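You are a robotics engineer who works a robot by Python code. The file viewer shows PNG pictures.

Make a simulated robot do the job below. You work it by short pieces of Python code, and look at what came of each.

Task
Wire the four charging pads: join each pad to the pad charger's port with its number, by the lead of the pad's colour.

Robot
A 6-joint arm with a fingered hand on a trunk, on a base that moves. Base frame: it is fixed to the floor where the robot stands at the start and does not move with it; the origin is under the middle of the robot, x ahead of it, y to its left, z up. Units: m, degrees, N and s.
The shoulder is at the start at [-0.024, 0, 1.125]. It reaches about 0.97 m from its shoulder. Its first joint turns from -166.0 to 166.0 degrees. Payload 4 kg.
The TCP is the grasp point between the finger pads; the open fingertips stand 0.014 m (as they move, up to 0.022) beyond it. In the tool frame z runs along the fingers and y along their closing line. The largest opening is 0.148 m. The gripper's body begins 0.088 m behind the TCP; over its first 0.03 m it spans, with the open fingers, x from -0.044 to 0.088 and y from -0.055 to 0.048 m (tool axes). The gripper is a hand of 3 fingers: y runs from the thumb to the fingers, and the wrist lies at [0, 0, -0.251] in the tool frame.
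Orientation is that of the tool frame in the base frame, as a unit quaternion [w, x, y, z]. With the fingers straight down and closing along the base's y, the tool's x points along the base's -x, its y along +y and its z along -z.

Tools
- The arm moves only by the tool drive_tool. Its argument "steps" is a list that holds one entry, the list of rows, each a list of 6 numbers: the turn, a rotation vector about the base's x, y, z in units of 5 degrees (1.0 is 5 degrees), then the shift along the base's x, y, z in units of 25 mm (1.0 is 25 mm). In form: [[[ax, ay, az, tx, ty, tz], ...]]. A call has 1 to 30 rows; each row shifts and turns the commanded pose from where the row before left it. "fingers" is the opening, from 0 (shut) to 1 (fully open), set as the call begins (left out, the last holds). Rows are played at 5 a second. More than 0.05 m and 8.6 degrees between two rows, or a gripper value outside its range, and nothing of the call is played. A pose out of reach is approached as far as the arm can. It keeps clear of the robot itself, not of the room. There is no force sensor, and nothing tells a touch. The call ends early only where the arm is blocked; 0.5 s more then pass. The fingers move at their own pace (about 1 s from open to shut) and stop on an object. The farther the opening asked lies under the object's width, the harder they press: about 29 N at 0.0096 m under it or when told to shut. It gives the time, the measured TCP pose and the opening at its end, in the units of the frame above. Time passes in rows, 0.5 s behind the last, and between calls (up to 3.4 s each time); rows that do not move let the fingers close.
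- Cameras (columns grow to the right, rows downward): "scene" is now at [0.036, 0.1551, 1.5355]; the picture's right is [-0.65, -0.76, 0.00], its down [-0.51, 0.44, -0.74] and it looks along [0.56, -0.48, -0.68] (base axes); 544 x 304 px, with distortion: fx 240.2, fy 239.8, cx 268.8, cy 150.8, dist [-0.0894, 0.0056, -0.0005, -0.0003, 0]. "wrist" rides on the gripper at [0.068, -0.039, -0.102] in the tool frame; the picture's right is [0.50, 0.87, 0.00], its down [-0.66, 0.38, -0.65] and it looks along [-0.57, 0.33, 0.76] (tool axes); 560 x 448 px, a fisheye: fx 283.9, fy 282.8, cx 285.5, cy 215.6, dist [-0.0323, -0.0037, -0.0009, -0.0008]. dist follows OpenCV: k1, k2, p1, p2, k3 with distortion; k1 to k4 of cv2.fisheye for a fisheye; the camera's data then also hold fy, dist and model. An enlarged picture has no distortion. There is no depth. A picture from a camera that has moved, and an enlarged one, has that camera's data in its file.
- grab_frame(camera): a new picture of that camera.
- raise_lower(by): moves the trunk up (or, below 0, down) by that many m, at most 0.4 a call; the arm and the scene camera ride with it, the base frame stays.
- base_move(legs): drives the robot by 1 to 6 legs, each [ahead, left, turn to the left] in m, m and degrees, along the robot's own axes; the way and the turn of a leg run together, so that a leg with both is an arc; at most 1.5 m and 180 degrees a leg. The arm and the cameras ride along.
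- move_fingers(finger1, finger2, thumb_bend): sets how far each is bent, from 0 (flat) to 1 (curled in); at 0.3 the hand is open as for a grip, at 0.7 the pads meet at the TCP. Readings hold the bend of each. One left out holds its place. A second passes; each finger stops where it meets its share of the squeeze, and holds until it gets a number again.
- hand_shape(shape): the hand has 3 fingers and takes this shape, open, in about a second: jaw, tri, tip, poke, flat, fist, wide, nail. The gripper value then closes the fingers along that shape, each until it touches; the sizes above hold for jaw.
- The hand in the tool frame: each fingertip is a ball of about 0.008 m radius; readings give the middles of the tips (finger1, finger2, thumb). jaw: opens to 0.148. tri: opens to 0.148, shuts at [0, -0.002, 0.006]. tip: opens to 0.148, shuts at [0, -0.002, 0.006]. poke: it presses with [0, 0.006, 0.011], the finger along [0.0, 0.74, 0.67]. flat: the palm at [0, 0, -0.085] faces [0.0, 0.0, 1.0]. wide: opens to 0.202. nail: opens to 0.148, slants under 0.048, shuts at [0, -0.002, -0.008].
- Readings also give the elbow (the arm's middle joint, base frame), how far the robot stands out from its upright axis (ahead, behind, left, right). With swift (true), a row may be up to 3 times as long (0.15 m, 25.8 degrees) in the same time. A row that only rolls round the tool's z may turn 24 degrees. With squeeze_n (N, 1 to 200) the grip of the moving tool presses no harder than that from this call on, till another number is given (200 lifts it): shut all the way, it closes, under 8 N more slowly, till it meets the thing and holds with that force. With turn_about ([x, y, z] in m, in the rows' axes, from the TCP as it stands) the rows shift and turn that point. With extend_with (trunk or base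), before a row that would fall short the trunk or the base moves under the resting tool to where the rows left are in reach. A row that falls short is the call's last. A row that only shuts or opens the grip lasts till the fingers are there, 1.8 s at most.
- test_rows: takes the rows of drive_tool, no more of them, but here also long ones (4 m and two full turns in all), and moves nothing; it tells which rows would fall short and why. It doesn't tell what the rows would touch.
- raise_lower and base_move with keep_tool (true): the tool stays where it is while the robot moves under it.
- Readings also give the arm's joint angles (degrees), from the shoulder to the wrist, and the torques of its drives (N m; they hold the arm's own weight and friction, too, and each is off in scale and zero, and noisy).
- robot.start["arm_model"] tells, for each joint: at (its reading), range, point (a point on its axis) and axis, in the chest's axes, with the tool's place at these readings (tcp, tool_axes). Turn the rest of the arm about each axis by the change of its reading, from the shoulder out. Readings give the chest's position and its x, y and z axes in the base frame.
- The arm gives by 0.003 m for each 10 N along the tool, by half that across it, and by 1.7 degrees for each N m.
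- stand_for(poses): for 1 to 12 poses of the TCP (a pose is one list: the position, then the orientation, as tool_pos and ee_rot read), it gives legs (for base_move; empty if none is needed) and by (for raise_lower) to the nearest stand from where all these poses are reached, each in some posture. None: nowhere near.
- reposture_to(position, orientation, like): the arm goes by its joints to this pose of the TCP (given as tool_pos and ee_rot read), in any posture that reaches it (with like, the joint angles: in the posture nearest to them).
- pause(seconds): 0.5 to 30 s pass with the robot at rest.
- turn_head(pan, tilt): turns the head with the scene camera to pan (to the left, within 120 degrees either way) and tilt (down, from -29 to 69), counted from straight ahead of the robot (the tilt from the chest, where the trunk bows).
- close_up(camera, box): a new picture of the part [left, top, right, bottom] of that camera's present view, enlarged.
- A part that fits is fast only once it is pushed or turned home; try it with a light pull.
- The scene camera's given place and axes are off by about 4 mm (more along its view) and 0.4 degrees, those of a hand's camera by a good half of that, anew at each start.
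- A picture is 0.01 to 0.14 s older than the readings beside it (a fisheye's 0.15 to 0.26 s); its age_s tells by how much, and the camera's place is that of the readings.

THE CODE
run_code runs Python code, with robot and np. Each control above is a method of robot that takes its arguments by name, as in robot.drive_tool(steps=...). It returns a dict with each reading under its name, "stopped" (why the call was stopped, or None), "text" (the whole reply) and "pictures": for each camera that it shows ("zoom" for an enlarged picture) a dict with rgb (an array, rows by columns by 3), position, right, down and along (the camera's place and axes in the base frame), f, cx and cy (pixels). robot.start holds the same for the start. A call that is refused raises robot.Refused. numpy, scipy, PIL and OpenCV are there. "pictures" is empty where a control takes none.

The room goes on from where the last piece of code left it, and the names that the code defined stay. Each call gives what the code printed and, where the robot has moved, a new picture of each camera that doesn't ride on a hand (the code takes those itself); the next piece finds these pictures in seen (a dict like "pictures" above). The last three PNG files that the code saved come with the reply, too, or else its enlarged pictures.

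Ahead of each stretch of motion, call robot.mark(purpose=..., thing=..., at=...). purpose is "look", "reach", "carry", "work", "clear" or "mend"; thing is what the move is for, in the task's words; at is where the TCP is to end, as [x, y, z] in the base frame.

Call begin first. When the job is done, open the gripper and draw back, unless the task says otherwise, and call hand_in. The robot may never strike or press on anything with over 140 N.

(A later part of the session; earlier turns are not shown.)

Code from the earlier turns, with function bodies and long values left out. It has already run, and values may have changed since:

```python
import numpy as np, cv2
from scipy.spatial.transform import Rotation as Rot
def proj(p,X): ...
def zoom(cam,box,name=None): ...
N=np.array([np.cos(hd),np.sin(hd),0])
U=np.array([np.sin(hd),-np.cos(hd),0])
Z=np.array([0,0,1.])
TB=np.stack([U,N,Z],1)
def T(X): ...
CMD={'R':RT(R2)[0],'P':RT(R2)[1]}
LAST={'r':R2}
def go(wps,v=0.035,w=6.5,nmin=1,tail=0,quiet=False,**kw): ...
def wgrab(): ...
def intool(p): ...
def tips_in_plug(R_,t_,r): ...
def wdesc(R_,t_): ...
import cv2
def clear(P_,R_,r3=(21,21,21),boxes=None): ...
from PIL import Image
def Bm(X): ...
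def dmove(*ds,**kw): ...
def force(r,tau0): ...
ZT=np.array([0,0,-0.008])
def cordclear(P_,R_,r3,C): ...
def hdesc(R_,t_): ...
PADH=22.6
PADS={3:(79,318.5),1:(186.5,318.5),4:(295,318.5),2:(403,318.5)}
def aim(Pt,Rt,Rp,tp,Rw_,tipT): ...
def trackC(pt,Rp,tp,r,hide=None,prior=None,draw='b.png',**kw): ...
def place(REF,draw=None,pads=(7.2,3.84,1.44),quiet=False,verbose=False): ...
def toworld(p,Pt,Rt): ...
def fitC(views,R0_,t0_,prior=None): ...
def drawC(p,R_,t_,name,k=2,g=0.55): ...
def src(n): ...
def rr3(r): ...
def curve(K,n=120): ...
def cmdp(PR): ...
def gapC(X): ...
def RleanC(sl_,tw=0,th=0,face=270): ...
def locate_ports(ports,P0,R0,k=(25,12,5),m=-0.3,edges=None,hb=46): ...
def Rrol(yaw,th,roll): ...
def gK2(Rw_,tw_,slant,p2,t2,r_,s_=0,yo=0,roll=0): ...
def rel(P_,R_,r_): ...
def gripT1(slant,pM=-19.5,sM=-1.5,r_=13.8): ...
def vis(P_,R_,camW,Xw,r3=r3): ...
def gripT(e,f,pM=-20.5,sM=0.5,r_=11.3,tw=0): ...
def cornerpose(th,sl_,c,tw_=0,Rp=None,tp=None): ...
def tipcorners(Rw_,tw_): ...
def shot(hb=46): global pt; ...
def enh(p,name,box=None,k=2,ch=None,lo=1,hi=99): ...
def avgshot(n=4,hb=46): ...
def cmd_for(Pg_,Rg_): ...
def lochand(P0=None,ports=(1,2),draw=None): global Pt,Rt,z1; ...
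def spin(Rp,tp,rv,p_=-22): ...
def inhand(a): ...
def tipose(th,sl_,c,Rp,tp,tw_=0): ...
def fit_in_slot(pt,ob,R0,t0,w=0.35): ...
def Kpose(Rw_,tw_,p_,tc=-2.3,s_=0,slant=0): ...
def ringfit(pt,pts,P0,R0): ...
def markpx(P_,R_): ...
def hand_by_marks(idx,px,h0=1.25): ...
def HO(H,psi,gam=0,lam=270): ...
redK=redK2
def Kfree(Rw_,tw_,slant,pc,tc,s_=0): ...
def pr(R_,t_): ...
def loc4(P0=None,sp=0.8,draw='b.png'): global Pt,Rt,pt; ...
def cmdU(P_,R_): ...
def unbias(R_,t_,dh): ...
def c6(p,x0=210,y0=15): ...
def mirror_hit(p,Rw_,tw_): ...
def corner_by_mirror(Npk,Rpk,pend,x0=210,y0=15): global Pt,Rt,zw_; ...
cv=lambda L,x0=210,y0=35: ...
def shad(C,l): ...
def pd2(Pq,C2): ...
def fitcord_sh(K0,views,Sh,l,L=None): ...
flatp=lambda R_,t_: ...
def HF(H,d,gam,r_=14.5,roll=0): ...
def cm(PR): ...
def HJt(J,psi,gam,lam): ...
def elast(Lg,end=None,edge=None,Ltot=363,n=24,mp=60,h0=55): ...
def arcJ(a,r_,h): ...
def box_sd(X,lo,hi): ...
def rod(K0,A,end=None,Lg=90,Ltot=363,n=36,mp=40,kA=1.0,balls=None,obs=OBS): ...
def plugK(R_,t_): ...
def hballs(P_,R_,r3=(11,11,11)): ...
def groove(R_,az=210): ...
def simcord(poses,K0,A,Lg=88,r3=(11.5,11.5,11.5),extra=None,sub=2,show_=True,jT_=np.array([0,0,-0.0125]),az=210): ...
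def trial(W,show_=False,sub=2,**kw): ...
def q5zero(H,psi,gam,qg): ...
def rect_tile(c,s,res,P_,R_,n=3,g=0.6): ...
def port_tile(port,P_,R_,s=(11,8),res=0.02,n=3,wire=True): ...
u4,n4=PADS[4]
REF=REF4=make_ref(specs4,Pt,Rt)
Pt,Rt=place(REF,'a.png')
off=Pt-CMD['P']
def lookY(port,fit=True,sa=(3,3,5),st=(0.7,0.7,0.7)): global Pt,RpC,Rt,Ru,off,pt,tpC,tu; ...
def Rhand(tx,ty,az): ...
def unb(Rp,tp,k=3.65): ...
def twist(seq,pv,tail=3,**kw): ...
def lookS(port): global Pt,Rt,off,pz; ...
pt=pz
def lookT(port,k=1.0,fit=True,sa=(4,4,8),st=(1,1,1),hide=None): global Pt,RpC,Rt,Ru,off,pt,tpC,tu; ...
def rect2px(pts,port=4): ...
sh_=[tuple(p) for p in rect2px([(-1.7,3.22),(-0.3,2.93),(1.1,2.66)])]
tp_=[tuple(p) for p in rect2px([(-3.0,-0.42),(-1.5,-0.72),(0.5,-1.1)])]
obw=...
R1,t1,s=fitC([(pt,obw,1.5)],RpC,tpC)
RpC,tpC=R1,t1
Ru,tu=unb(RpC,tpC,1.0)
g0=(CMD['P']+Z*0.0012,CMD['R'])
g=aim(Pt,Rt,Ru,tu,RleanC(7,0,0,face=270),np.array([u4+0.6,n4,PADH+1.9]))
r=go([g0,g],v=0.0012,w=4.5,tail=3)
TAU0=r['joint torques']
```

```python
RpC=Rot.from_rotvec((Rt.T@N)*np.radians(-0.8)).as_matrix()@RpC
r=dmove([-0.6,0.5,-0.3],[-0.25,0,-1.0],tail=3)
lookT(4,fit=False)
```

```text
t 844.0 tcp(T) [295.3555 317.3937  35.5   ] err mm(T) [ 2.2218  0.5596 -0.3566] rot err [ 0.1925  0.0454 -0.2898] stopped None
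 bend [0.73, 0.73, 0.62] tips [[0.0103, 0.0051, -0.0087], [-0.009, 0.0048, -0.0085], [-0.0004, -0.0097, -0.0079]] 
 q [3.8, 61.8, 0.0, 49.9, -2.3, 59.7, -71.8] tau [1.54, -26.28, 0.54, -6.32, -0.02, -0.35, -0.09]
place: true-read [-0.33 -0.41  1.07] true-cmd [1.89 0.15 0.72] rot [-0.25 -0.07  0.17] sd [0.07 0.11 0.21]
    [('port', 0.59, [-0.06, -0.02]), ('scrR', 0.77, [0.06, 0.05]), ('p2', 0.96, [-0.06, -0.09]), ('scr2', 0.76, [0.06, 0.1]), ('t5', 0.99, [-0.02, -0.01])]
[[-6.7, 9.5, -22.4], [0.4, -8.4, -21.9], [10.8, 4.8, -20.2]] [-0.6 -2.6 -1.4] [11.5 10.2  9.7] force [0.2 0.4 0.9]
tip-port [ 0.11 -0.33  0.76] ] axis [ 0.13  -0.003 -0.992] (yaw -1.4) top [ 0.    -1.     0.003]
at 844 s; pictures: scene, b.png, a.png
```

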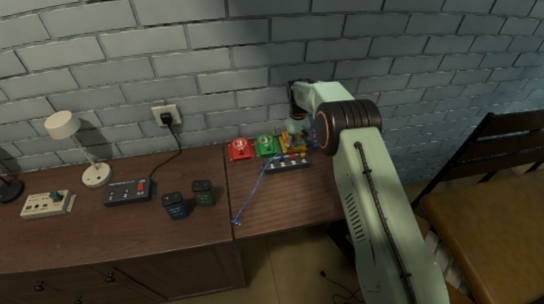

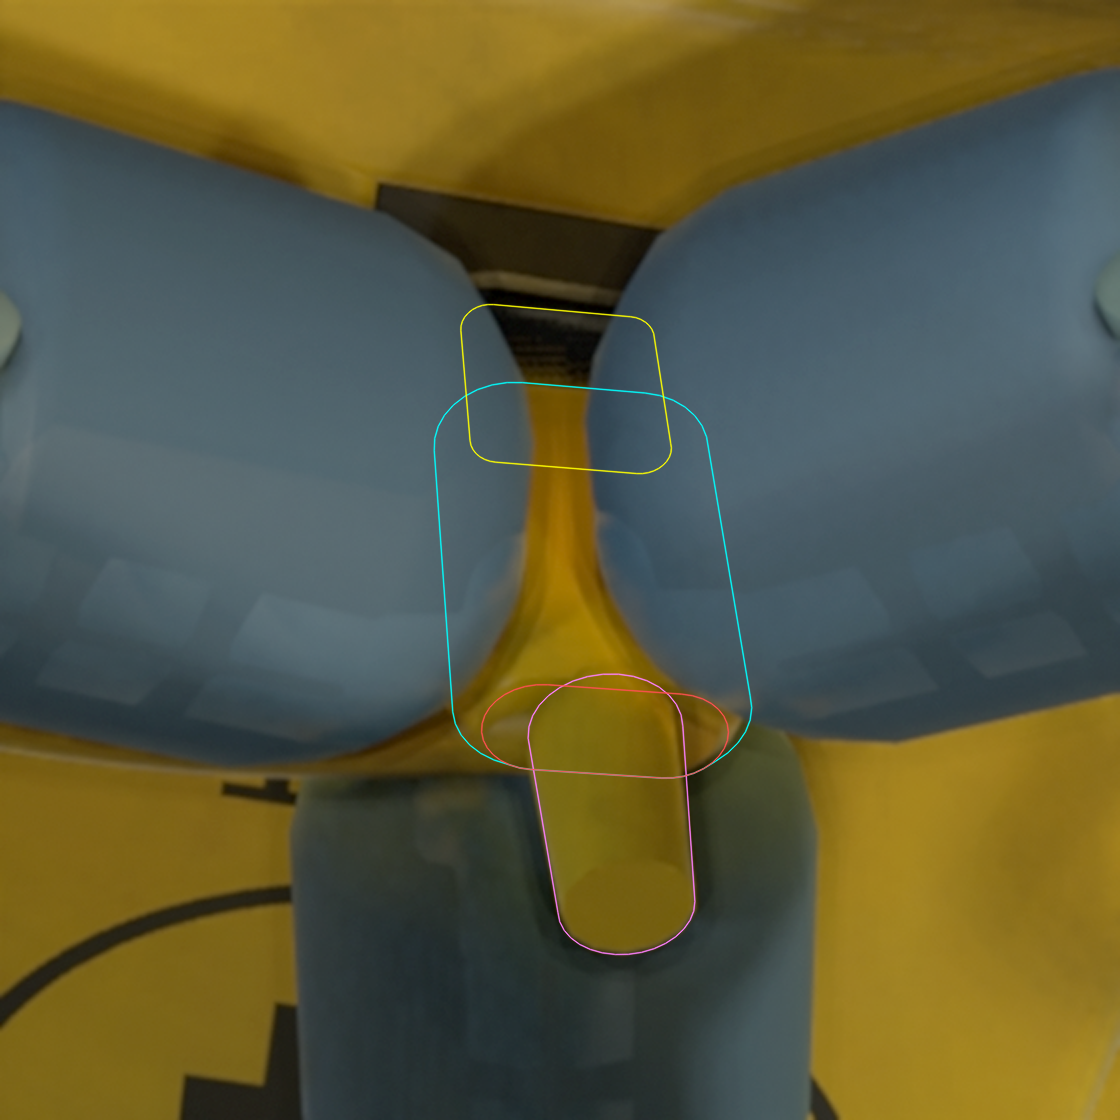

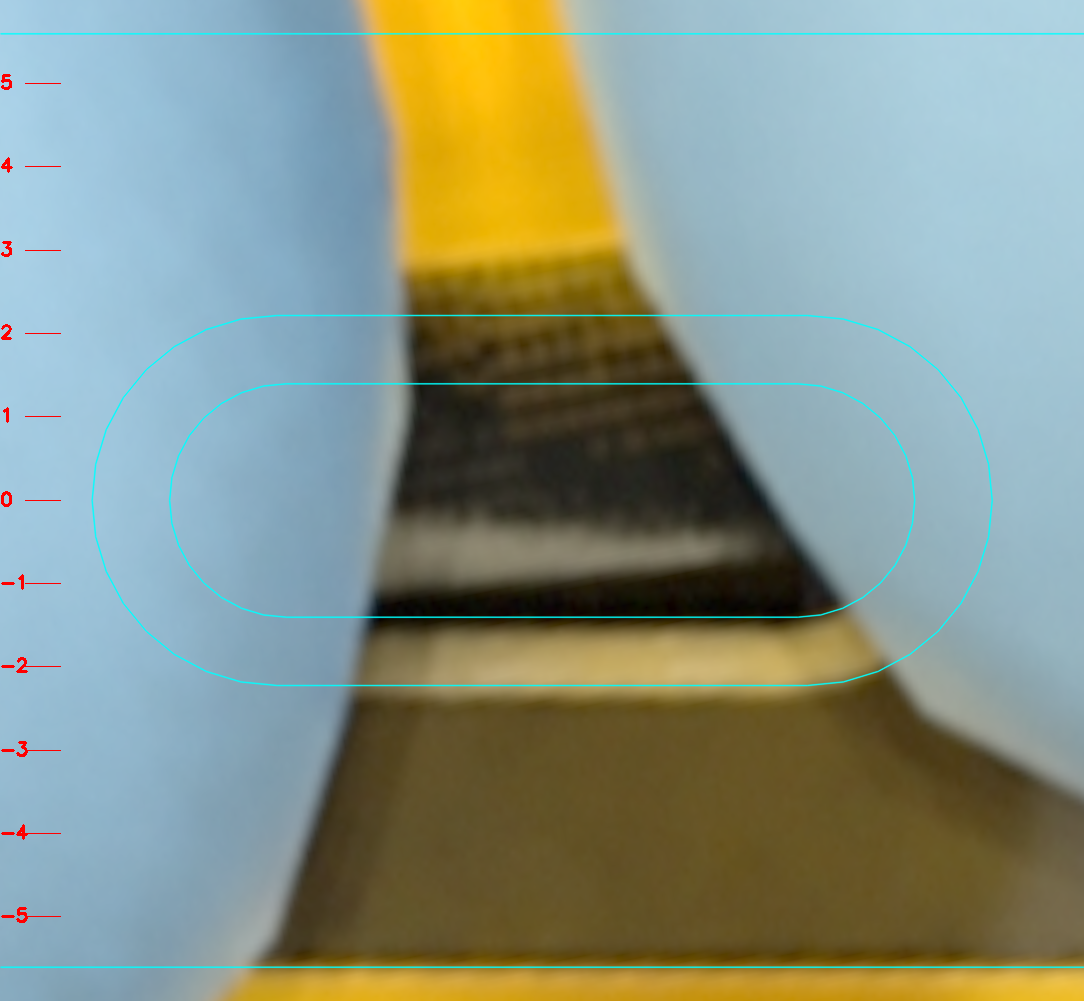

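```python
r=dmove([0.1,0.05,-0.5],[0.05,0,-0.55],tail=3)
lookT(4,fit=False)
```

```text
t 845.1 tcp(T) [295.3634 317.7098  35.    ] err mm(T) [2.0797 0.8257 0.1934] rot err [ 0.1925  0.0454 -0.2898] stopped None
 bend [0.73, 0.73, 0.62] tips [[0.0103, 0.0051, -0.0087], [-0.009, 0.0048, -0.0085], [-0.0004, -0.0097, -0.0079]] 
 q [3.9, 61.9, 0.0, 49.7, -2.3, 59.8, -71.8] tau [1.57, -25.39, 0.37, -5.94, -0.14, -0.37, -0.09]
place: true-read [-0.3  -0.49  1.12] true-cmd [1.78 0.33 1.32] rot [-0.23 -0.01  0.17] sd [0.07 0.11 0.21]
    [('port', 0.55, [-0.04, -0.03]), ('scrR', 0.77, [0.07, 0.07]), ('p2', 0.96, [-0.07, -0.08]), ('scr2', 0.77, [0.09, 0.09]), ('t5', 0.99, [-0.03, -0.0])]
[[-6.7, 9.5, -22.4], [0.4, -8.4, -21.9], [10.8, 4.8, -20.2]] [-0.6 -2.6 -1.4] [11.5 10.2  9.7] force [0.4 0.1 2.2]
tip-port [ 0.14 -0.1   0.31] ] axis [ 0.129 -0.003 -0.992] (yaw -1.2) top [ 0.    -1.     0.003]
at 845 s; pictures: scene, b.png, a.png
```

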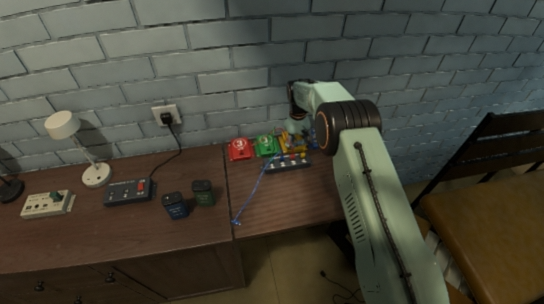

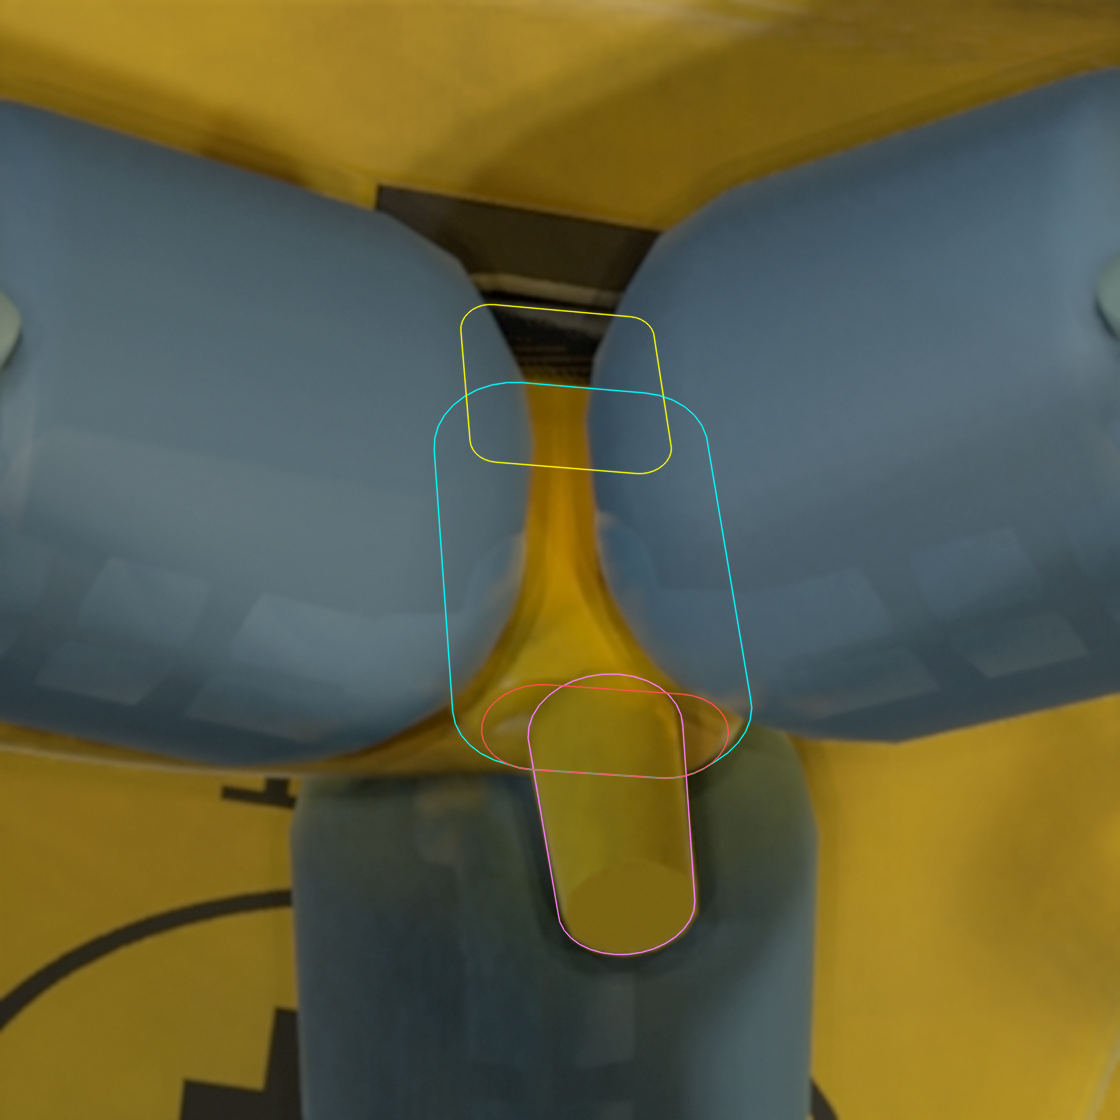

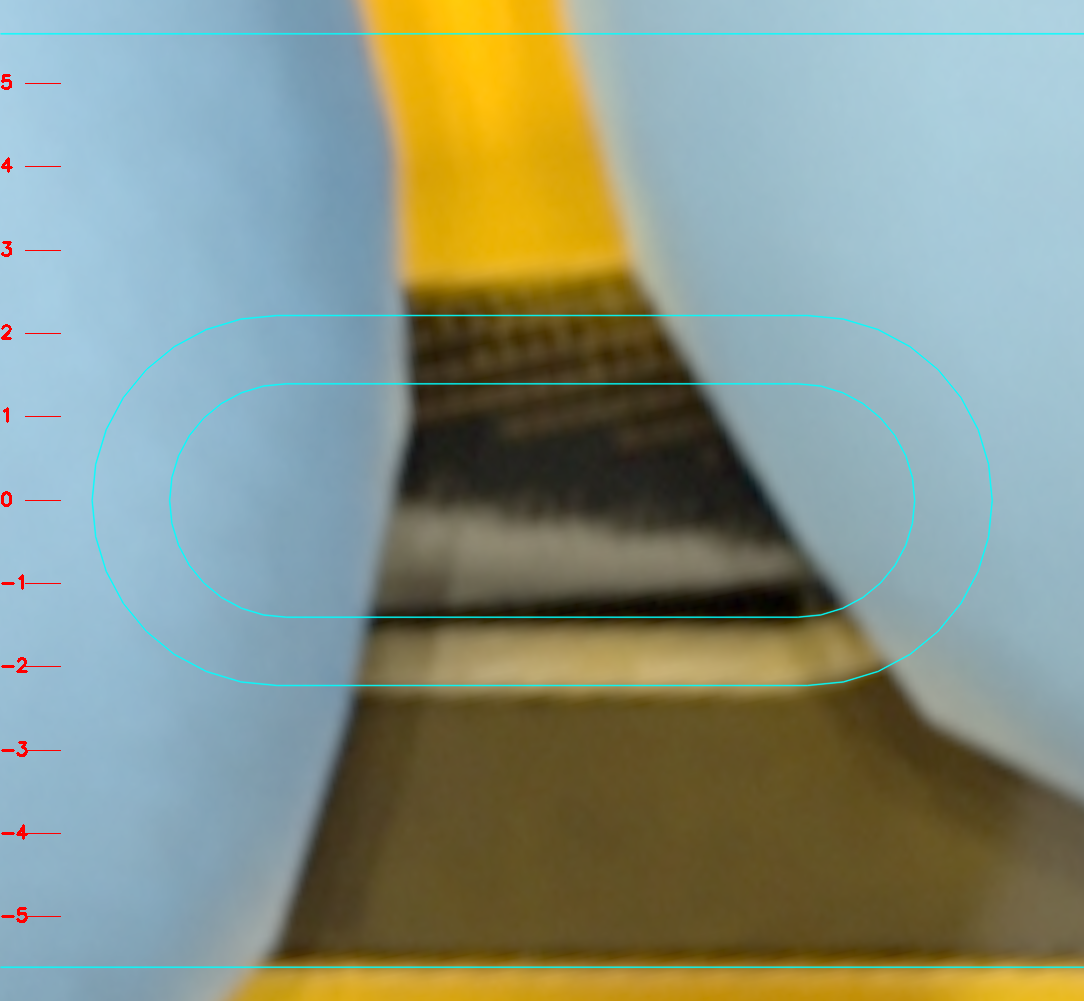

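```python
sg=np.sign((Rt@Ru)[:,0]@U); pvL=tu-Ru[:,0]*sg*0.0038; print((T(Pt+Rt@pvL)*1000-[u4,n4,PADH]).round(2))
r=twist([([0,0.8,1.0],[0,0,-0.1]),([0,2.3,2.0],[0.1,0,-0.4]),([0,3.8,2.2],[0.2,0,-0.7])],pvL,fingers=0.02,squeeze_n=8)
lookT(4,fit=False)
```

```text
[-3.62 -0.1  -0.18]
t 846.4 tcp(T) [295.0656 319.7102  33.6   ] err mm(T) [ 0.625   2.6919 -0.2748] rot err [ 0.2548 -0.2155 -0.2941] stopped None
 bend [0.73, 0.73, 0.62] tips [[0.0103, 0.0051, -0.0087], [-0.0107, 0.0051, -0.0079], [-0.0004, -0.0097, -0.0079]] 
 q [5.3, 62.1, 0.0, 49.5, 2.3, 59.8, -77.7] tau [2.18, -25.39, 0.47, -6.37, -0.21, -0.51, -0.08]
place: true-read [ 0.61 -1.91  1.37] true-cmd [1.24 0.78 1.09] rot [-0.01 -0.09  0.17] sd [0.09 0.12 0.31]
    [('scrR', 0.81, [0.08, -0.04]), ('p2', 0.96, [-0.09, -0.03]), ('scr2', 0.75, [0.06, 0.07]), ('t5', 0.98, [-0.02, 0.0])]
[[-6.7, 9.5, -22.4], [0.7, -10.1, -21.3], [10.8, 4.8, -20.2]] [-0.6 -0.9 -1.4] [11.5 11.9  9.7] force [ 1.1 -0.3  1.9]
tip-port [-0.1   0.56 -0.86] ] axis [ 0.069  0.006 -0.998] (yaw 5.0) top [ 0.039 -0.999 -0.003]
at 846 s; pictures: scene, b.png, a.png
```

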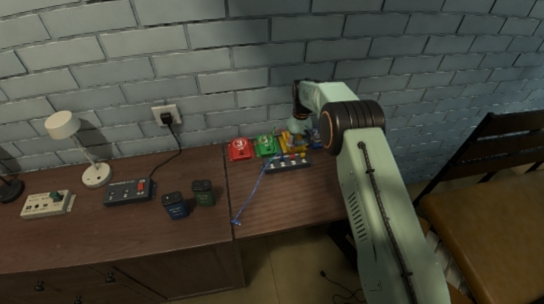

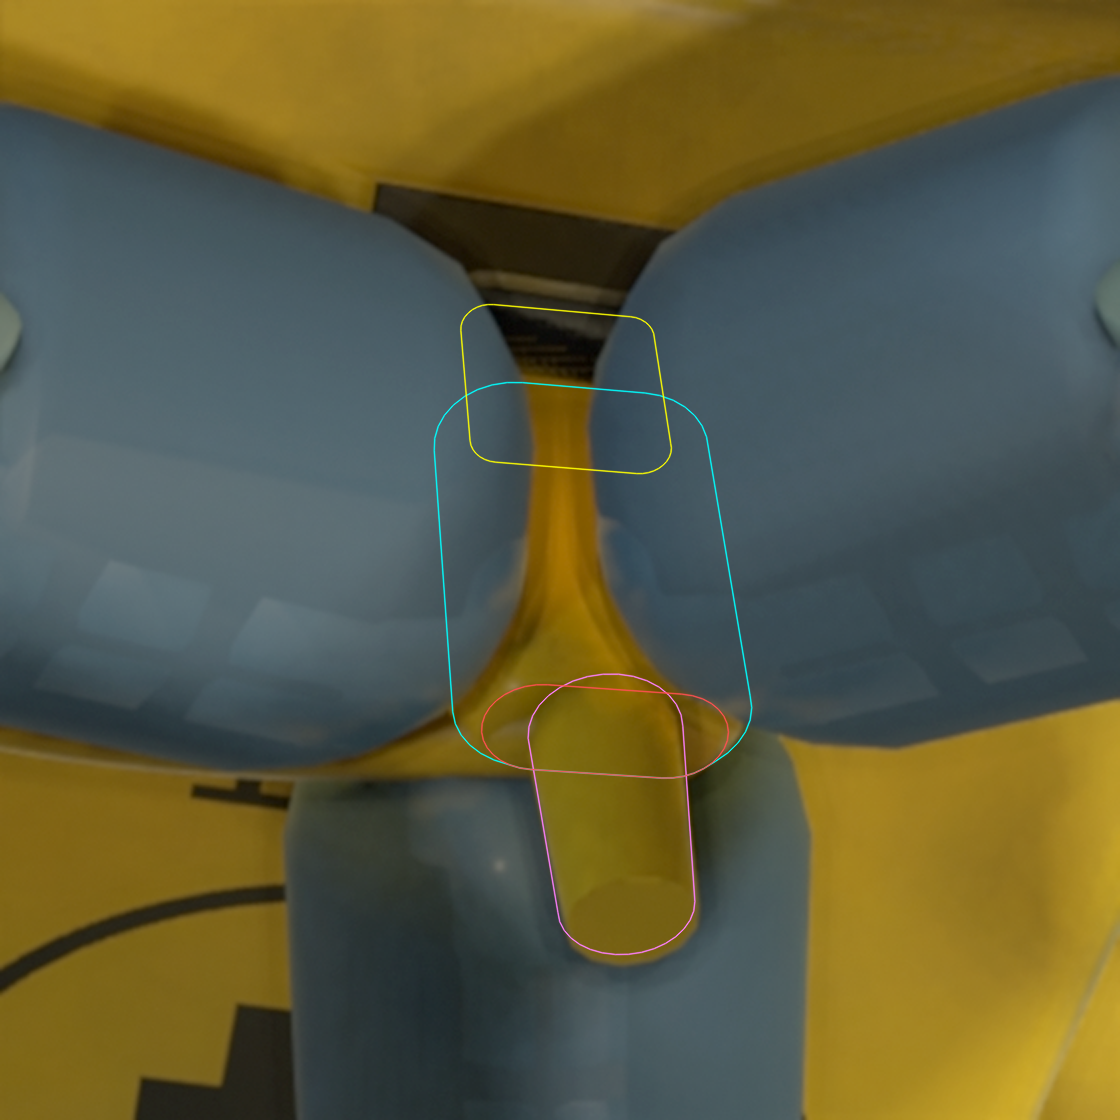

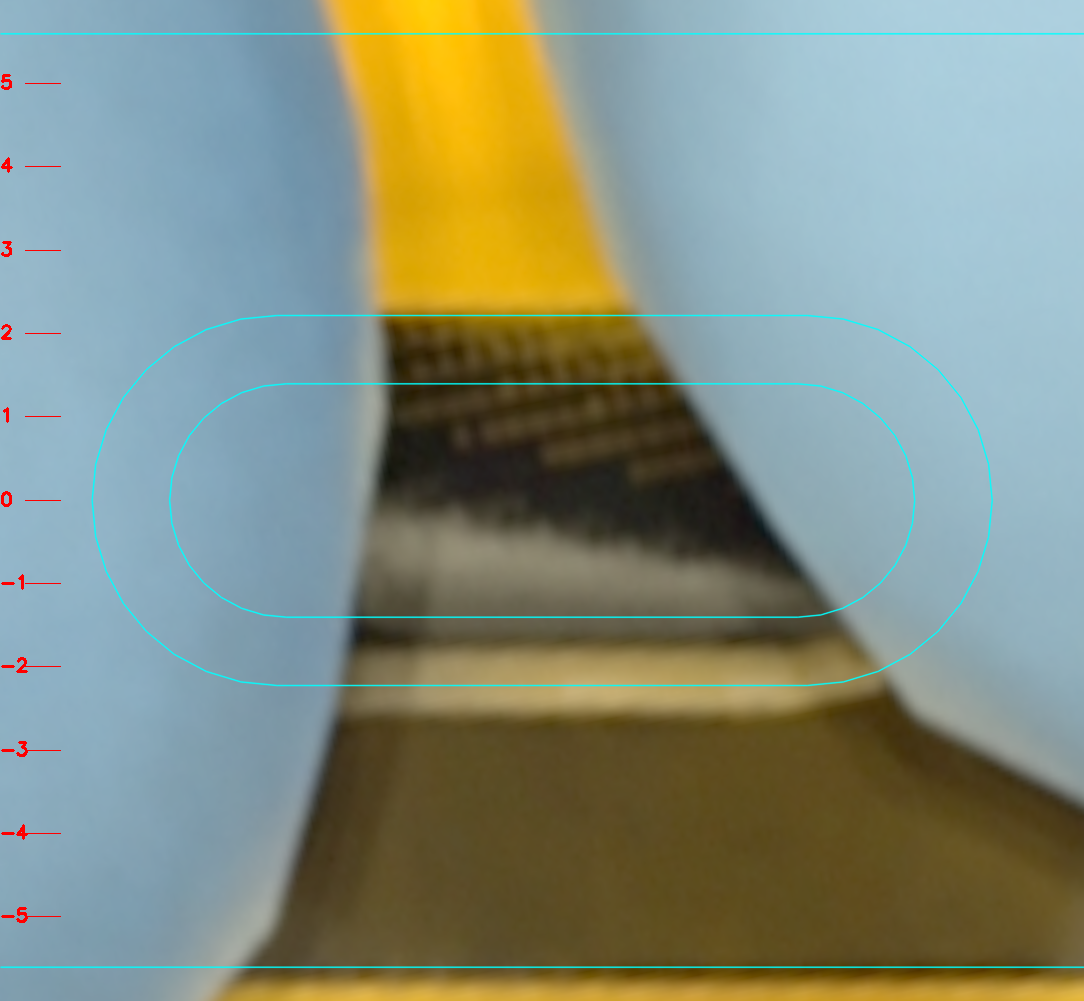

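```python
RpC=Rot.from_rotvec((Rt.T@Z)*np.radians(-5.5)+(Rt.T@U)*np.radians(-1.0)).as_matrix()@RpC; tpC=tpC+Rt.T@(TB@np.array([0,-0.4,0.55]))/1000; Ru,tu=unb(RpC,tpC,1.0)
r=twist([([0,0,0.3],[0,0,0.9]),([0,0,2.6],[0.1,0,1.4]),([0,0,4.8],[0.1,0,1.4])],tu); TAU0=r['joint torques']
lookT(4,fit=False)
```

```text
t 847.7 tcp(T) [295.3738 319.3861  34.    ] err mm(T) [ 0.7394  2.3491 -1.2748] rot err [-0.0357 -0.0188 -0.5224] stopped None
 bend [0.73, 0.73, 0.62] tips [[0.0103, 0.0051, -0.0087], [-0.0107, 0.0051, -0.0079], [-0.0004, -0.0097, -0.0079]] 
 q [5.4, 62.4, 0.0, 48.7, 2.4, 60.7, -82.4] tau [2.03, -26.43, 0.2, -6.51, -0.22, -0.3, -0.09]
place: true-read [ 0.8  -2.01  1.72] true-cmd [1.54 0.34 0.44] rot [-0.09  0.05  0.19] sd [0.08 0.1  0.2 ]
    [('port', 0.53, [0.05, -0.03]), ('scrR', 0.94, [0.06, 0.03]), ('p2', 0.96, [-0.04, -0.05]), ('scr2', 0.9, [0.02, 0.09]), ('t5', 0.98, [-0.04, 0.02])]
[[-5.8, 10.2, -21.7], [-0.3, -10.0, -21.0], [11.1, 3.8, -19.6]] [-0.3 -1.  -1.6] [11.5 11.9  9.7] force [0. 0. 0.]
tip-port [ 0.23 -0.36  0.44] ] axis [ 0.064 -0.019 -0.998] (yaw -16.8) top [ 0.023 -1.     0.021]
at 848 s; pictures: scene, b.png, a.png
```

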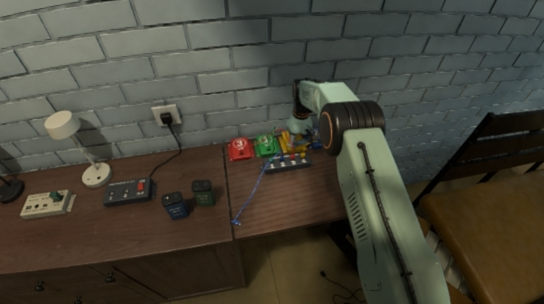

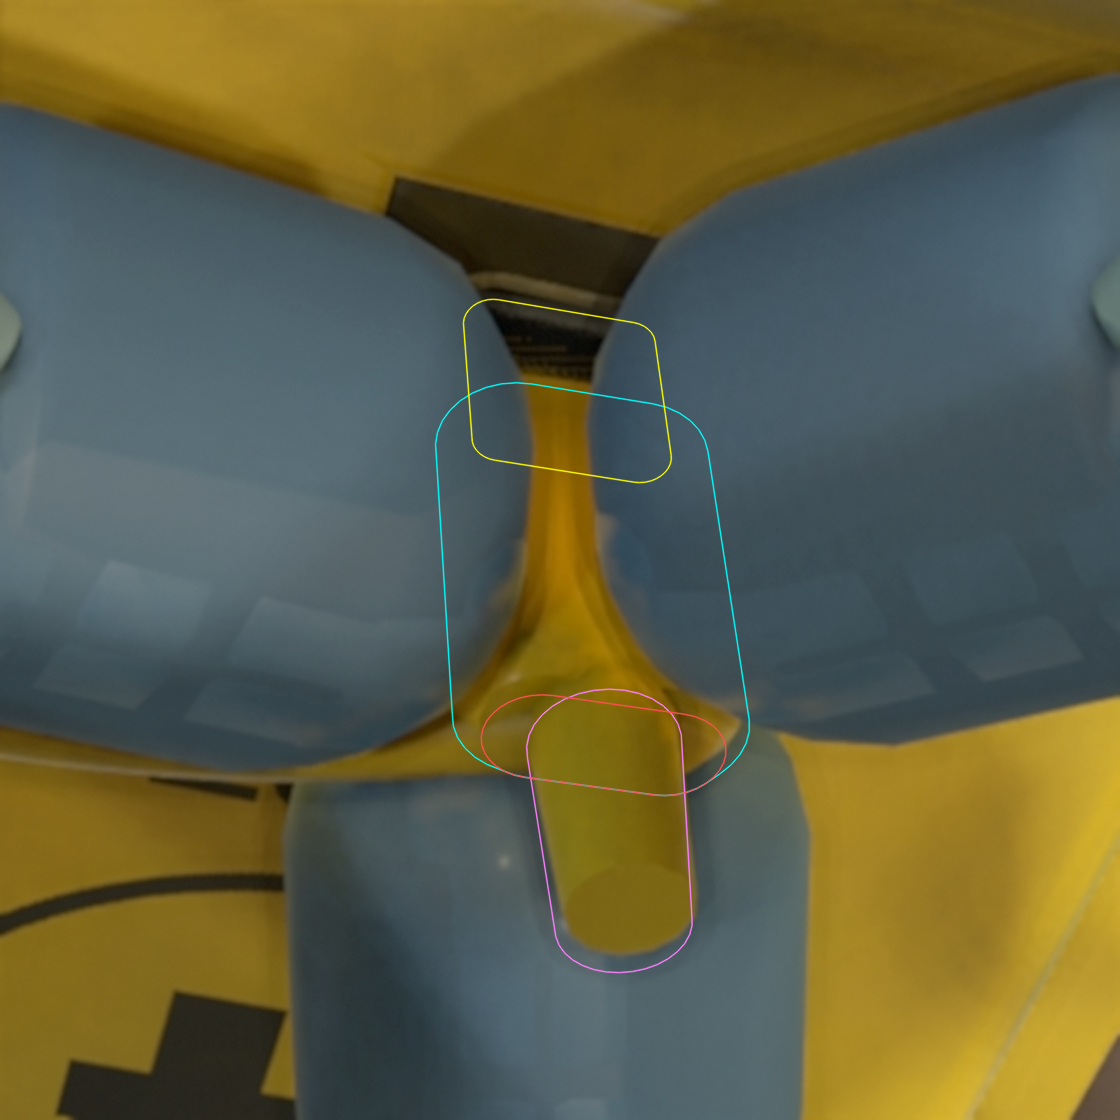

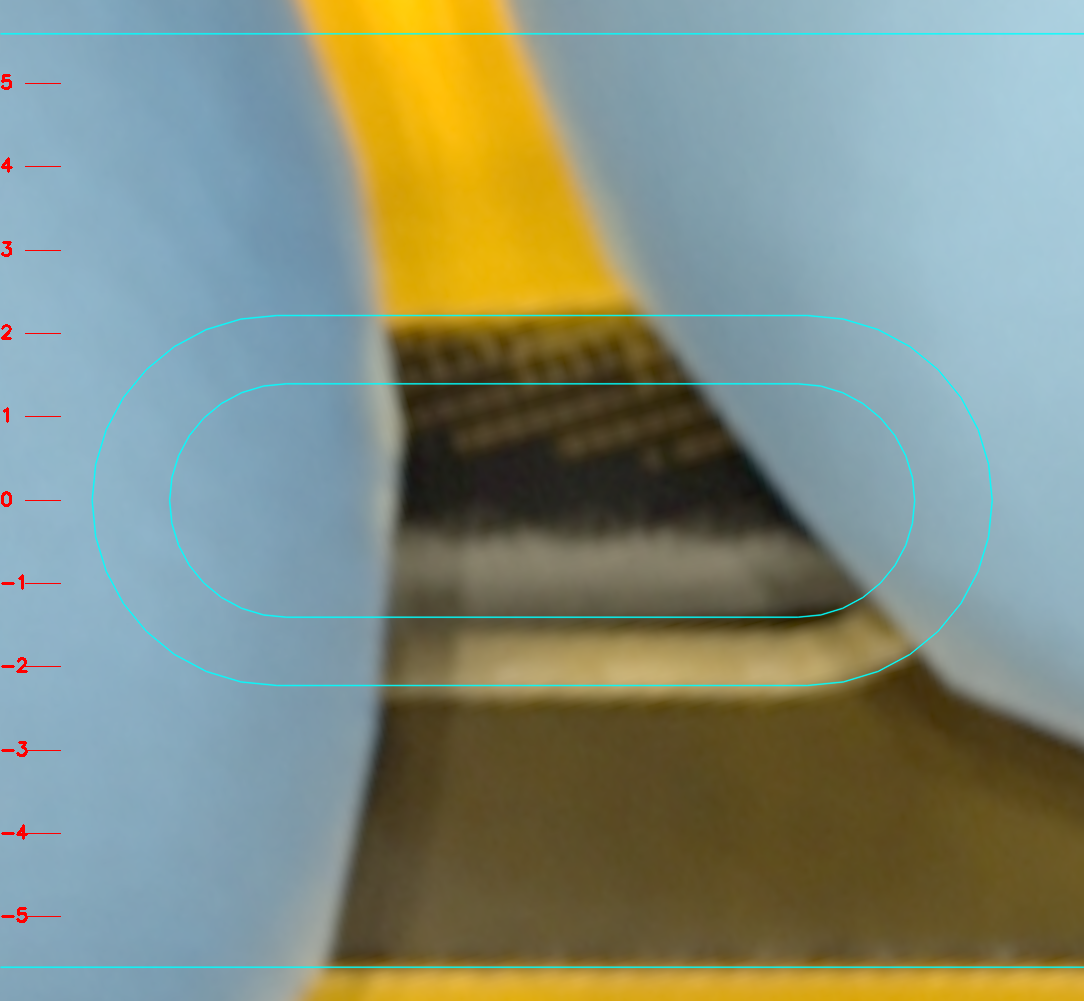

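```python
RpC=Rhand(-0.7,-4.8,-17); tpC=np.array([-1.75,0.6,14.15])/1000; Ru,tu=unb(RpC,tpC,1.0)
r=twist([([0,0.5,0.3],[0,0,-0.8]),([0,1.5,0.9],[0.1,0,-1.7]),([0,2.3,1.3],[0.1,0,-2.4])],tu,fingers=0.02,squeeze_n=10)
lookT(4,fit=False)
```

```text
t 849.0 tcp(T) [295.844  319.2162  34.1   ] err mm(T) [0.5425 2.1655 1.2492] rot err [-0.0869 -0.039  -0.2769] stopped None
 bend [0.73, 0.73, 0.62] tips [[0.0098, 0.0058, -0.0086], [-0.0107, 0.0051, -0.0079], [0.0006, -0.0101, -0.009]] 
 q [6.3, 63.0, 0.0, 47.8, 5.2, 61.5, -86.1] tau [2.95, -23.85, 0.45, -5.48, -0.27, -0.53, -0.11]
place: true-read [ 1.05 -1.86  0.99] true-cmd [1.59 0.3  2.24] rot [-0.07  0.05  0.17] sd [0.08 0.1  0.19]
    [('port', 0.53, [0.16, -0.04]), ('scrR', 0.93, [0.05, 0.04]), ('p2', 0.96, [-0.04, -0.05]), ('scr2', 0.97, [0.02, 0.09]), ('t5', 0.96, [-0.05, 0.02])]
[[-6.6, 9.0, -22.4], [-0.0, -10.4, -21.4], [11.3, 4.8, -21.4]] [-1.2 -0.6 -1. ] [11.4 11.9 10.1] force [ 1.  -0.6  4.1]
tip-port [ 0.34 -0.05 -0.8 ] ] axis [ 0.021  0.004 -1.   ] (yaw 10.4) top [ 0.076 -0.997 -0.015]
at 849 s; pictures: scene, b.png, a.png
```

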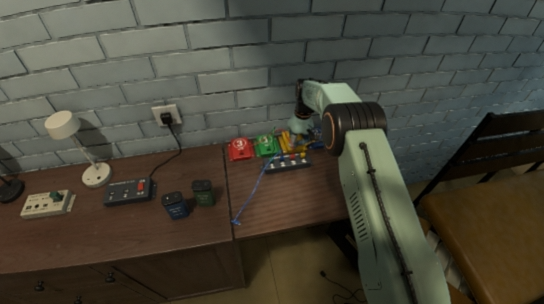

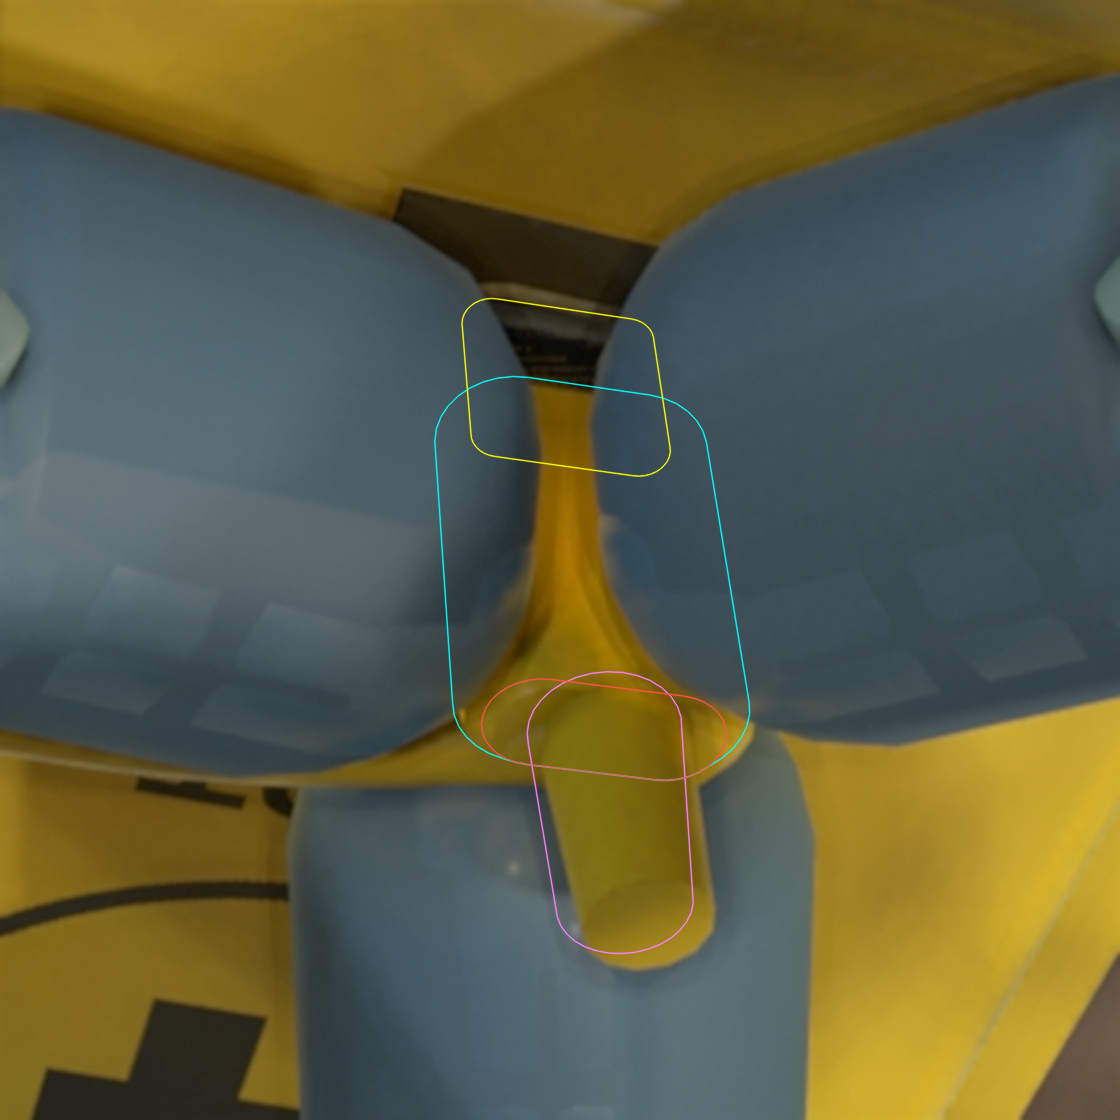

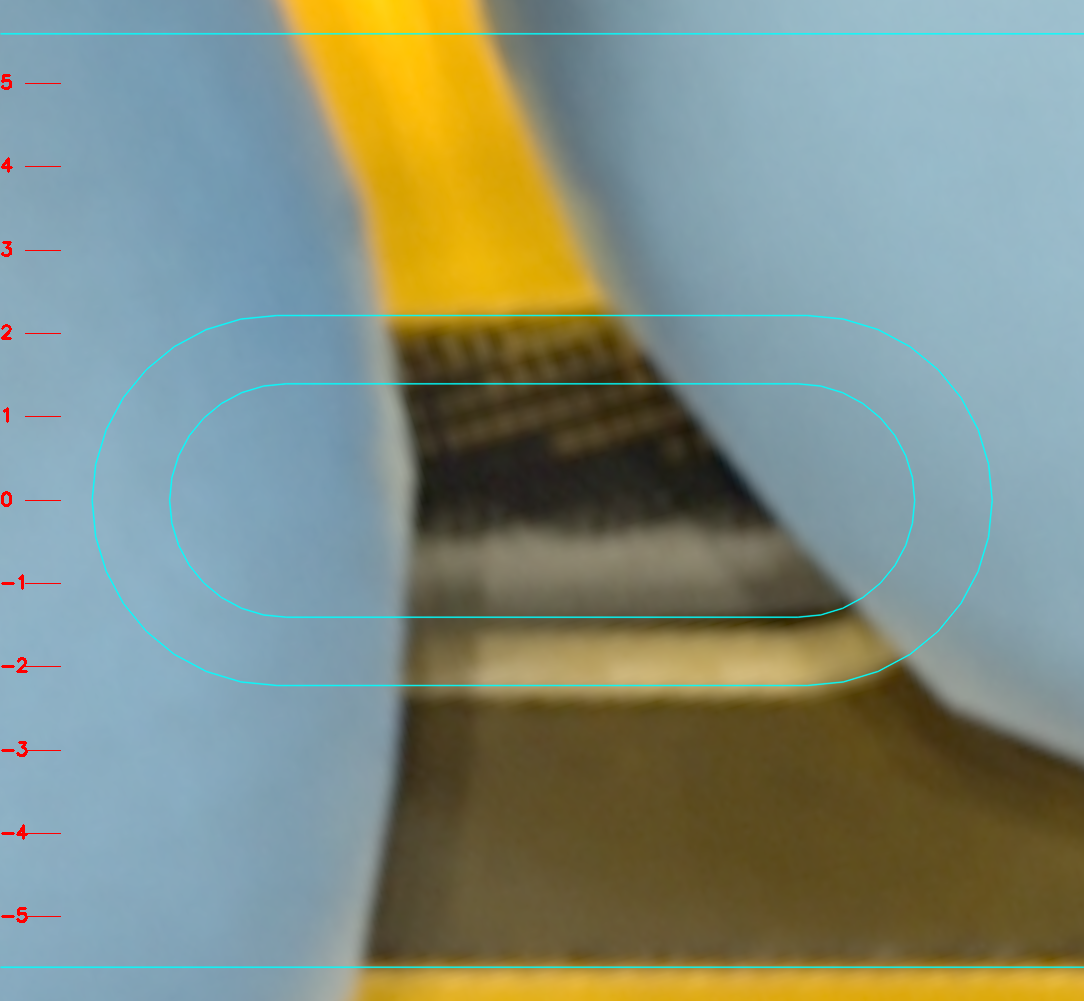

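```python
def corner(c,s,res=0.005,n=16,g=0.55,top=99.5):
    I=rect_tile(np.r_[PADS[4][0]+c[0],PADS[4][1]+c[1],PADH],s,res,Pt,Rt,n=n,g=g)
    for a in range(-6,7):
        x=int((a-c[0]+s[0])/res); y=int((s[1]+c[1]-a)/res)
        if 0<=x<I.shape[1]: cv2.line(I,(x,I.shape[0]-20),(x,I.shape[0]),(255,0,0),1); cv2.putText(I,str(a),(x+3,I.shape[0]-5),0,0.6,(255,0,0),2)
        if 0<=y<I.shape[0]: cv2.line(I,(0,y),(20,y),(255,0,0),1); cv2.putText(I,str(a),(22,y+5),0,0.6,(255,0,0),2)
    return I
Image.fromarray(corner((2.2,-0.3),(3.2,2.6))).save('a.png')
obw={'body':[(535,383),(565,387),(592,393),(753,725),(745,752),(725,772),(700,783)],'rel':[(546,790),(578,905),(702,800),(712,890)],'end':[(581,930),(600,892),(650,876),(697,890),(715,922),(695,955),(642,970),(597,958)]}
pr=lambda R_,t_:[(T(Pt+Rt@t_)[1]*1000-n4+0.15)/0.1]
R1,t1,s=fitC([(pt,obw,1.5)],RpC,tpC,pr); print(hdesc(R1,t1),s.sd.round(2),round(s.cost,1)); print((T(Pt+Rt@t1)*1000-[u4,n4,PADH]).round(2),wdesc(Rt@R1,Pt+Rt@t1)); drawC(pt,R1,t1,'b.png',g=0.7);
```

```text
tool tip [-1.37 -0.58 12.88] axis tilt x -0.95 y -7.94 normal az -15.6 [0.11 0.32 0.33 0.5  0.91 4.26] 3.9
[ 1.27 -0.13 -0.4 ] tip [296.94 318.69  22.2 ] axis [ 0.075 -0.004 -0.997] (yaw -2.9) top [ 0.053 -0.999 -0.005]
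at 849 s; pictures: a.png, b.png
```

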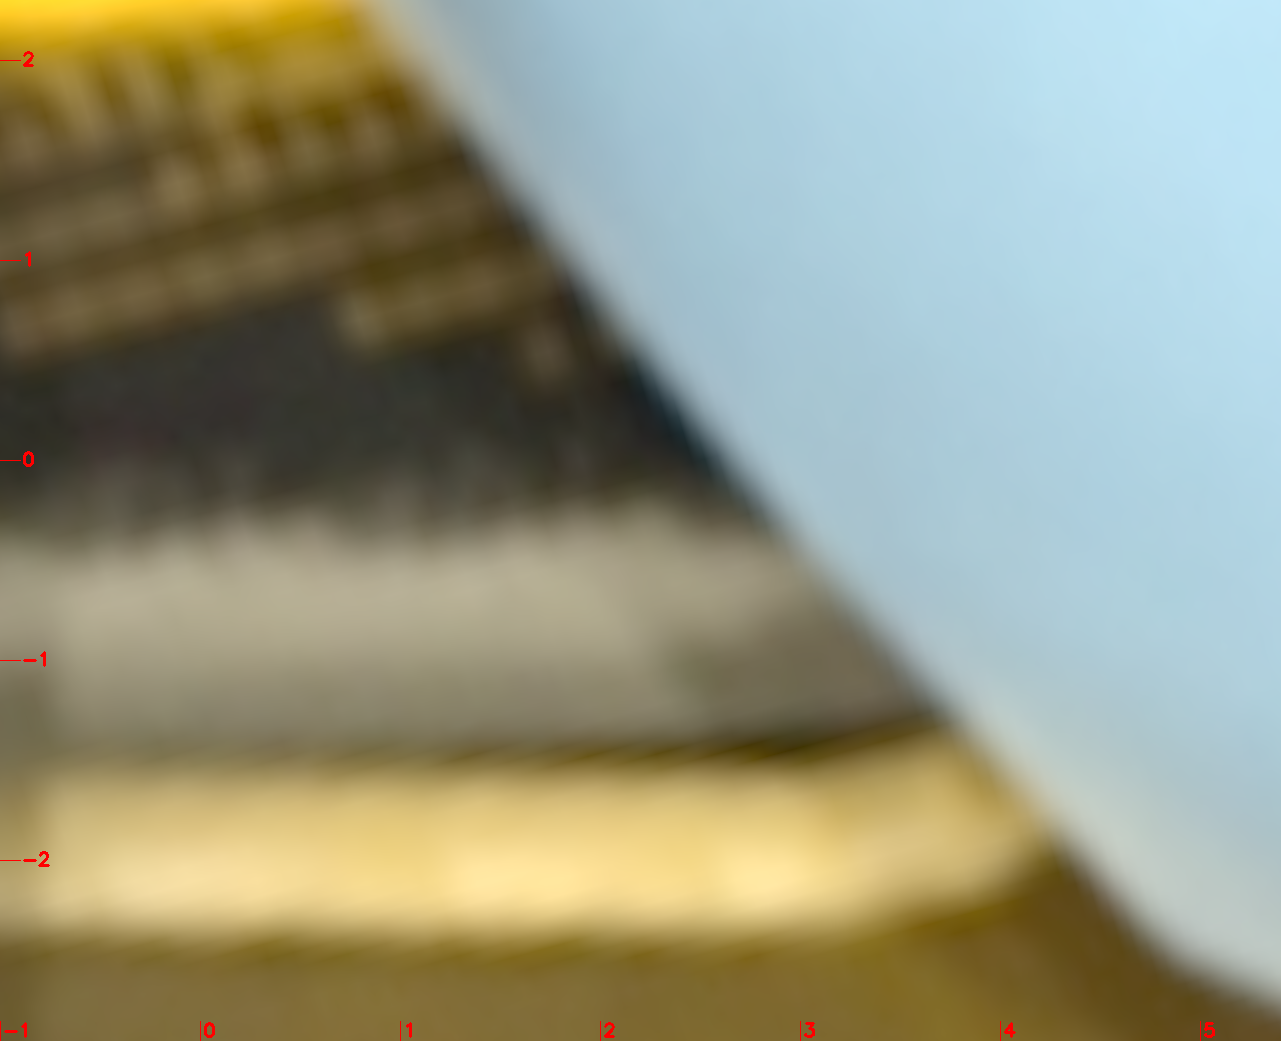

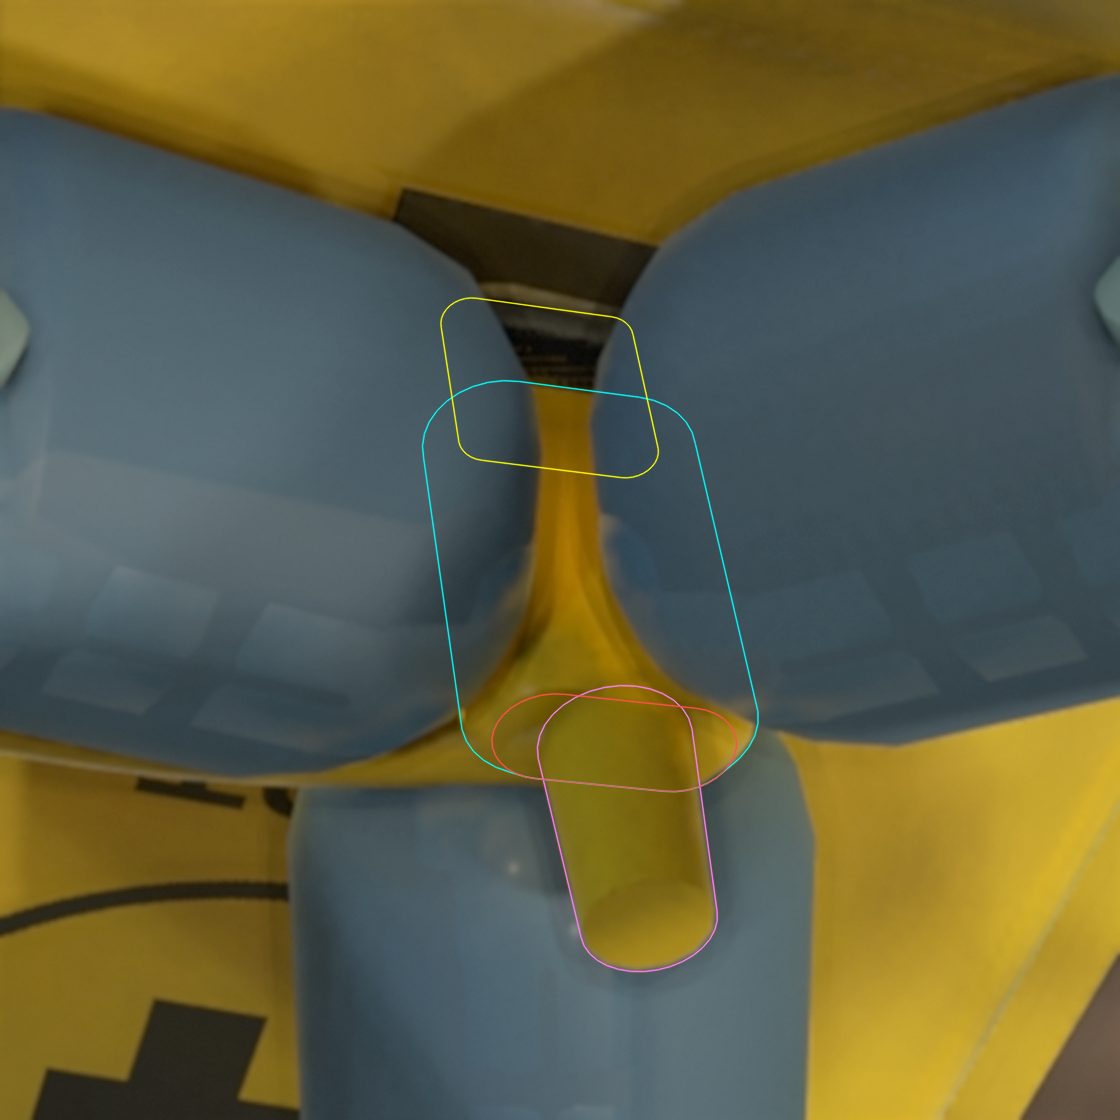

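```python
RpC,tpC=R1,t1+Rt.T@(-Z*0.0003); Ru,tu=RpC,tpC
r=twist([([0,0,0],[0,0,1.6]),([0,0,-0.5],[-0.2,0,2.9]),([0,0,-1.3],[-1.0,0.2,2.9]),([0,0,-1.5],[-1.7,0.3,2.9])],tu); TAU0=r['joint torques']
lookT(4,k=0,fit=False)
```

```text
t 850.5 tcp(T) [294.6752 319.2771  35.1   ] err mm(T) [ 1.1096  1.9247 -0.6508] rot err [-0.0177 -0.0256 -0.1965] stopped None
 bend [0.73, 0.73, 0.62] tips [[0.0102, 0.005, -0.0085], [-0.0099, 0.0056, -0.0078], [0.0006, -0.0101, -0.009]] 
 q [6.1, 62.8, 0.0, 47.8, 5.1, 61.5, -84.5] tau [1.3, -26.86, 0.28, -7.02, 0.19, -0.54, -0.12]
place: true-read [ 0.92 -1.43  1.24] true-cmd [2.03 0.49 0.59] rot [-0.13 -0.01  0.21] sd [0.08 0.1  0.18]
    [('port', 0.65, [0.01, -0.02]), ('scrR', 0.93, [0.04, 0.05]), ('p2', 0.96, [-0.04, -0.07]), ('scr2', 0.97, [0.03, 0.09]), ('t5', 0.99, [-0.04, 0.01])]
[[-5.5, 9.8, -22.4], [-0.7, -9.7, -21.5], [11.6, 4.6, -20.7]] [-0.8 -1.4 -0.8] [11.4 11.4 10.1] force [0. 0. 0.]
tip-port [0.02 0.36 0.54] ] axis [ 0.076 -0.005 -0.997] (yaw -4.1) top [ 0.029 -1.    -0.005]
at 851 s; pictures: scene, b.png, a.png
```

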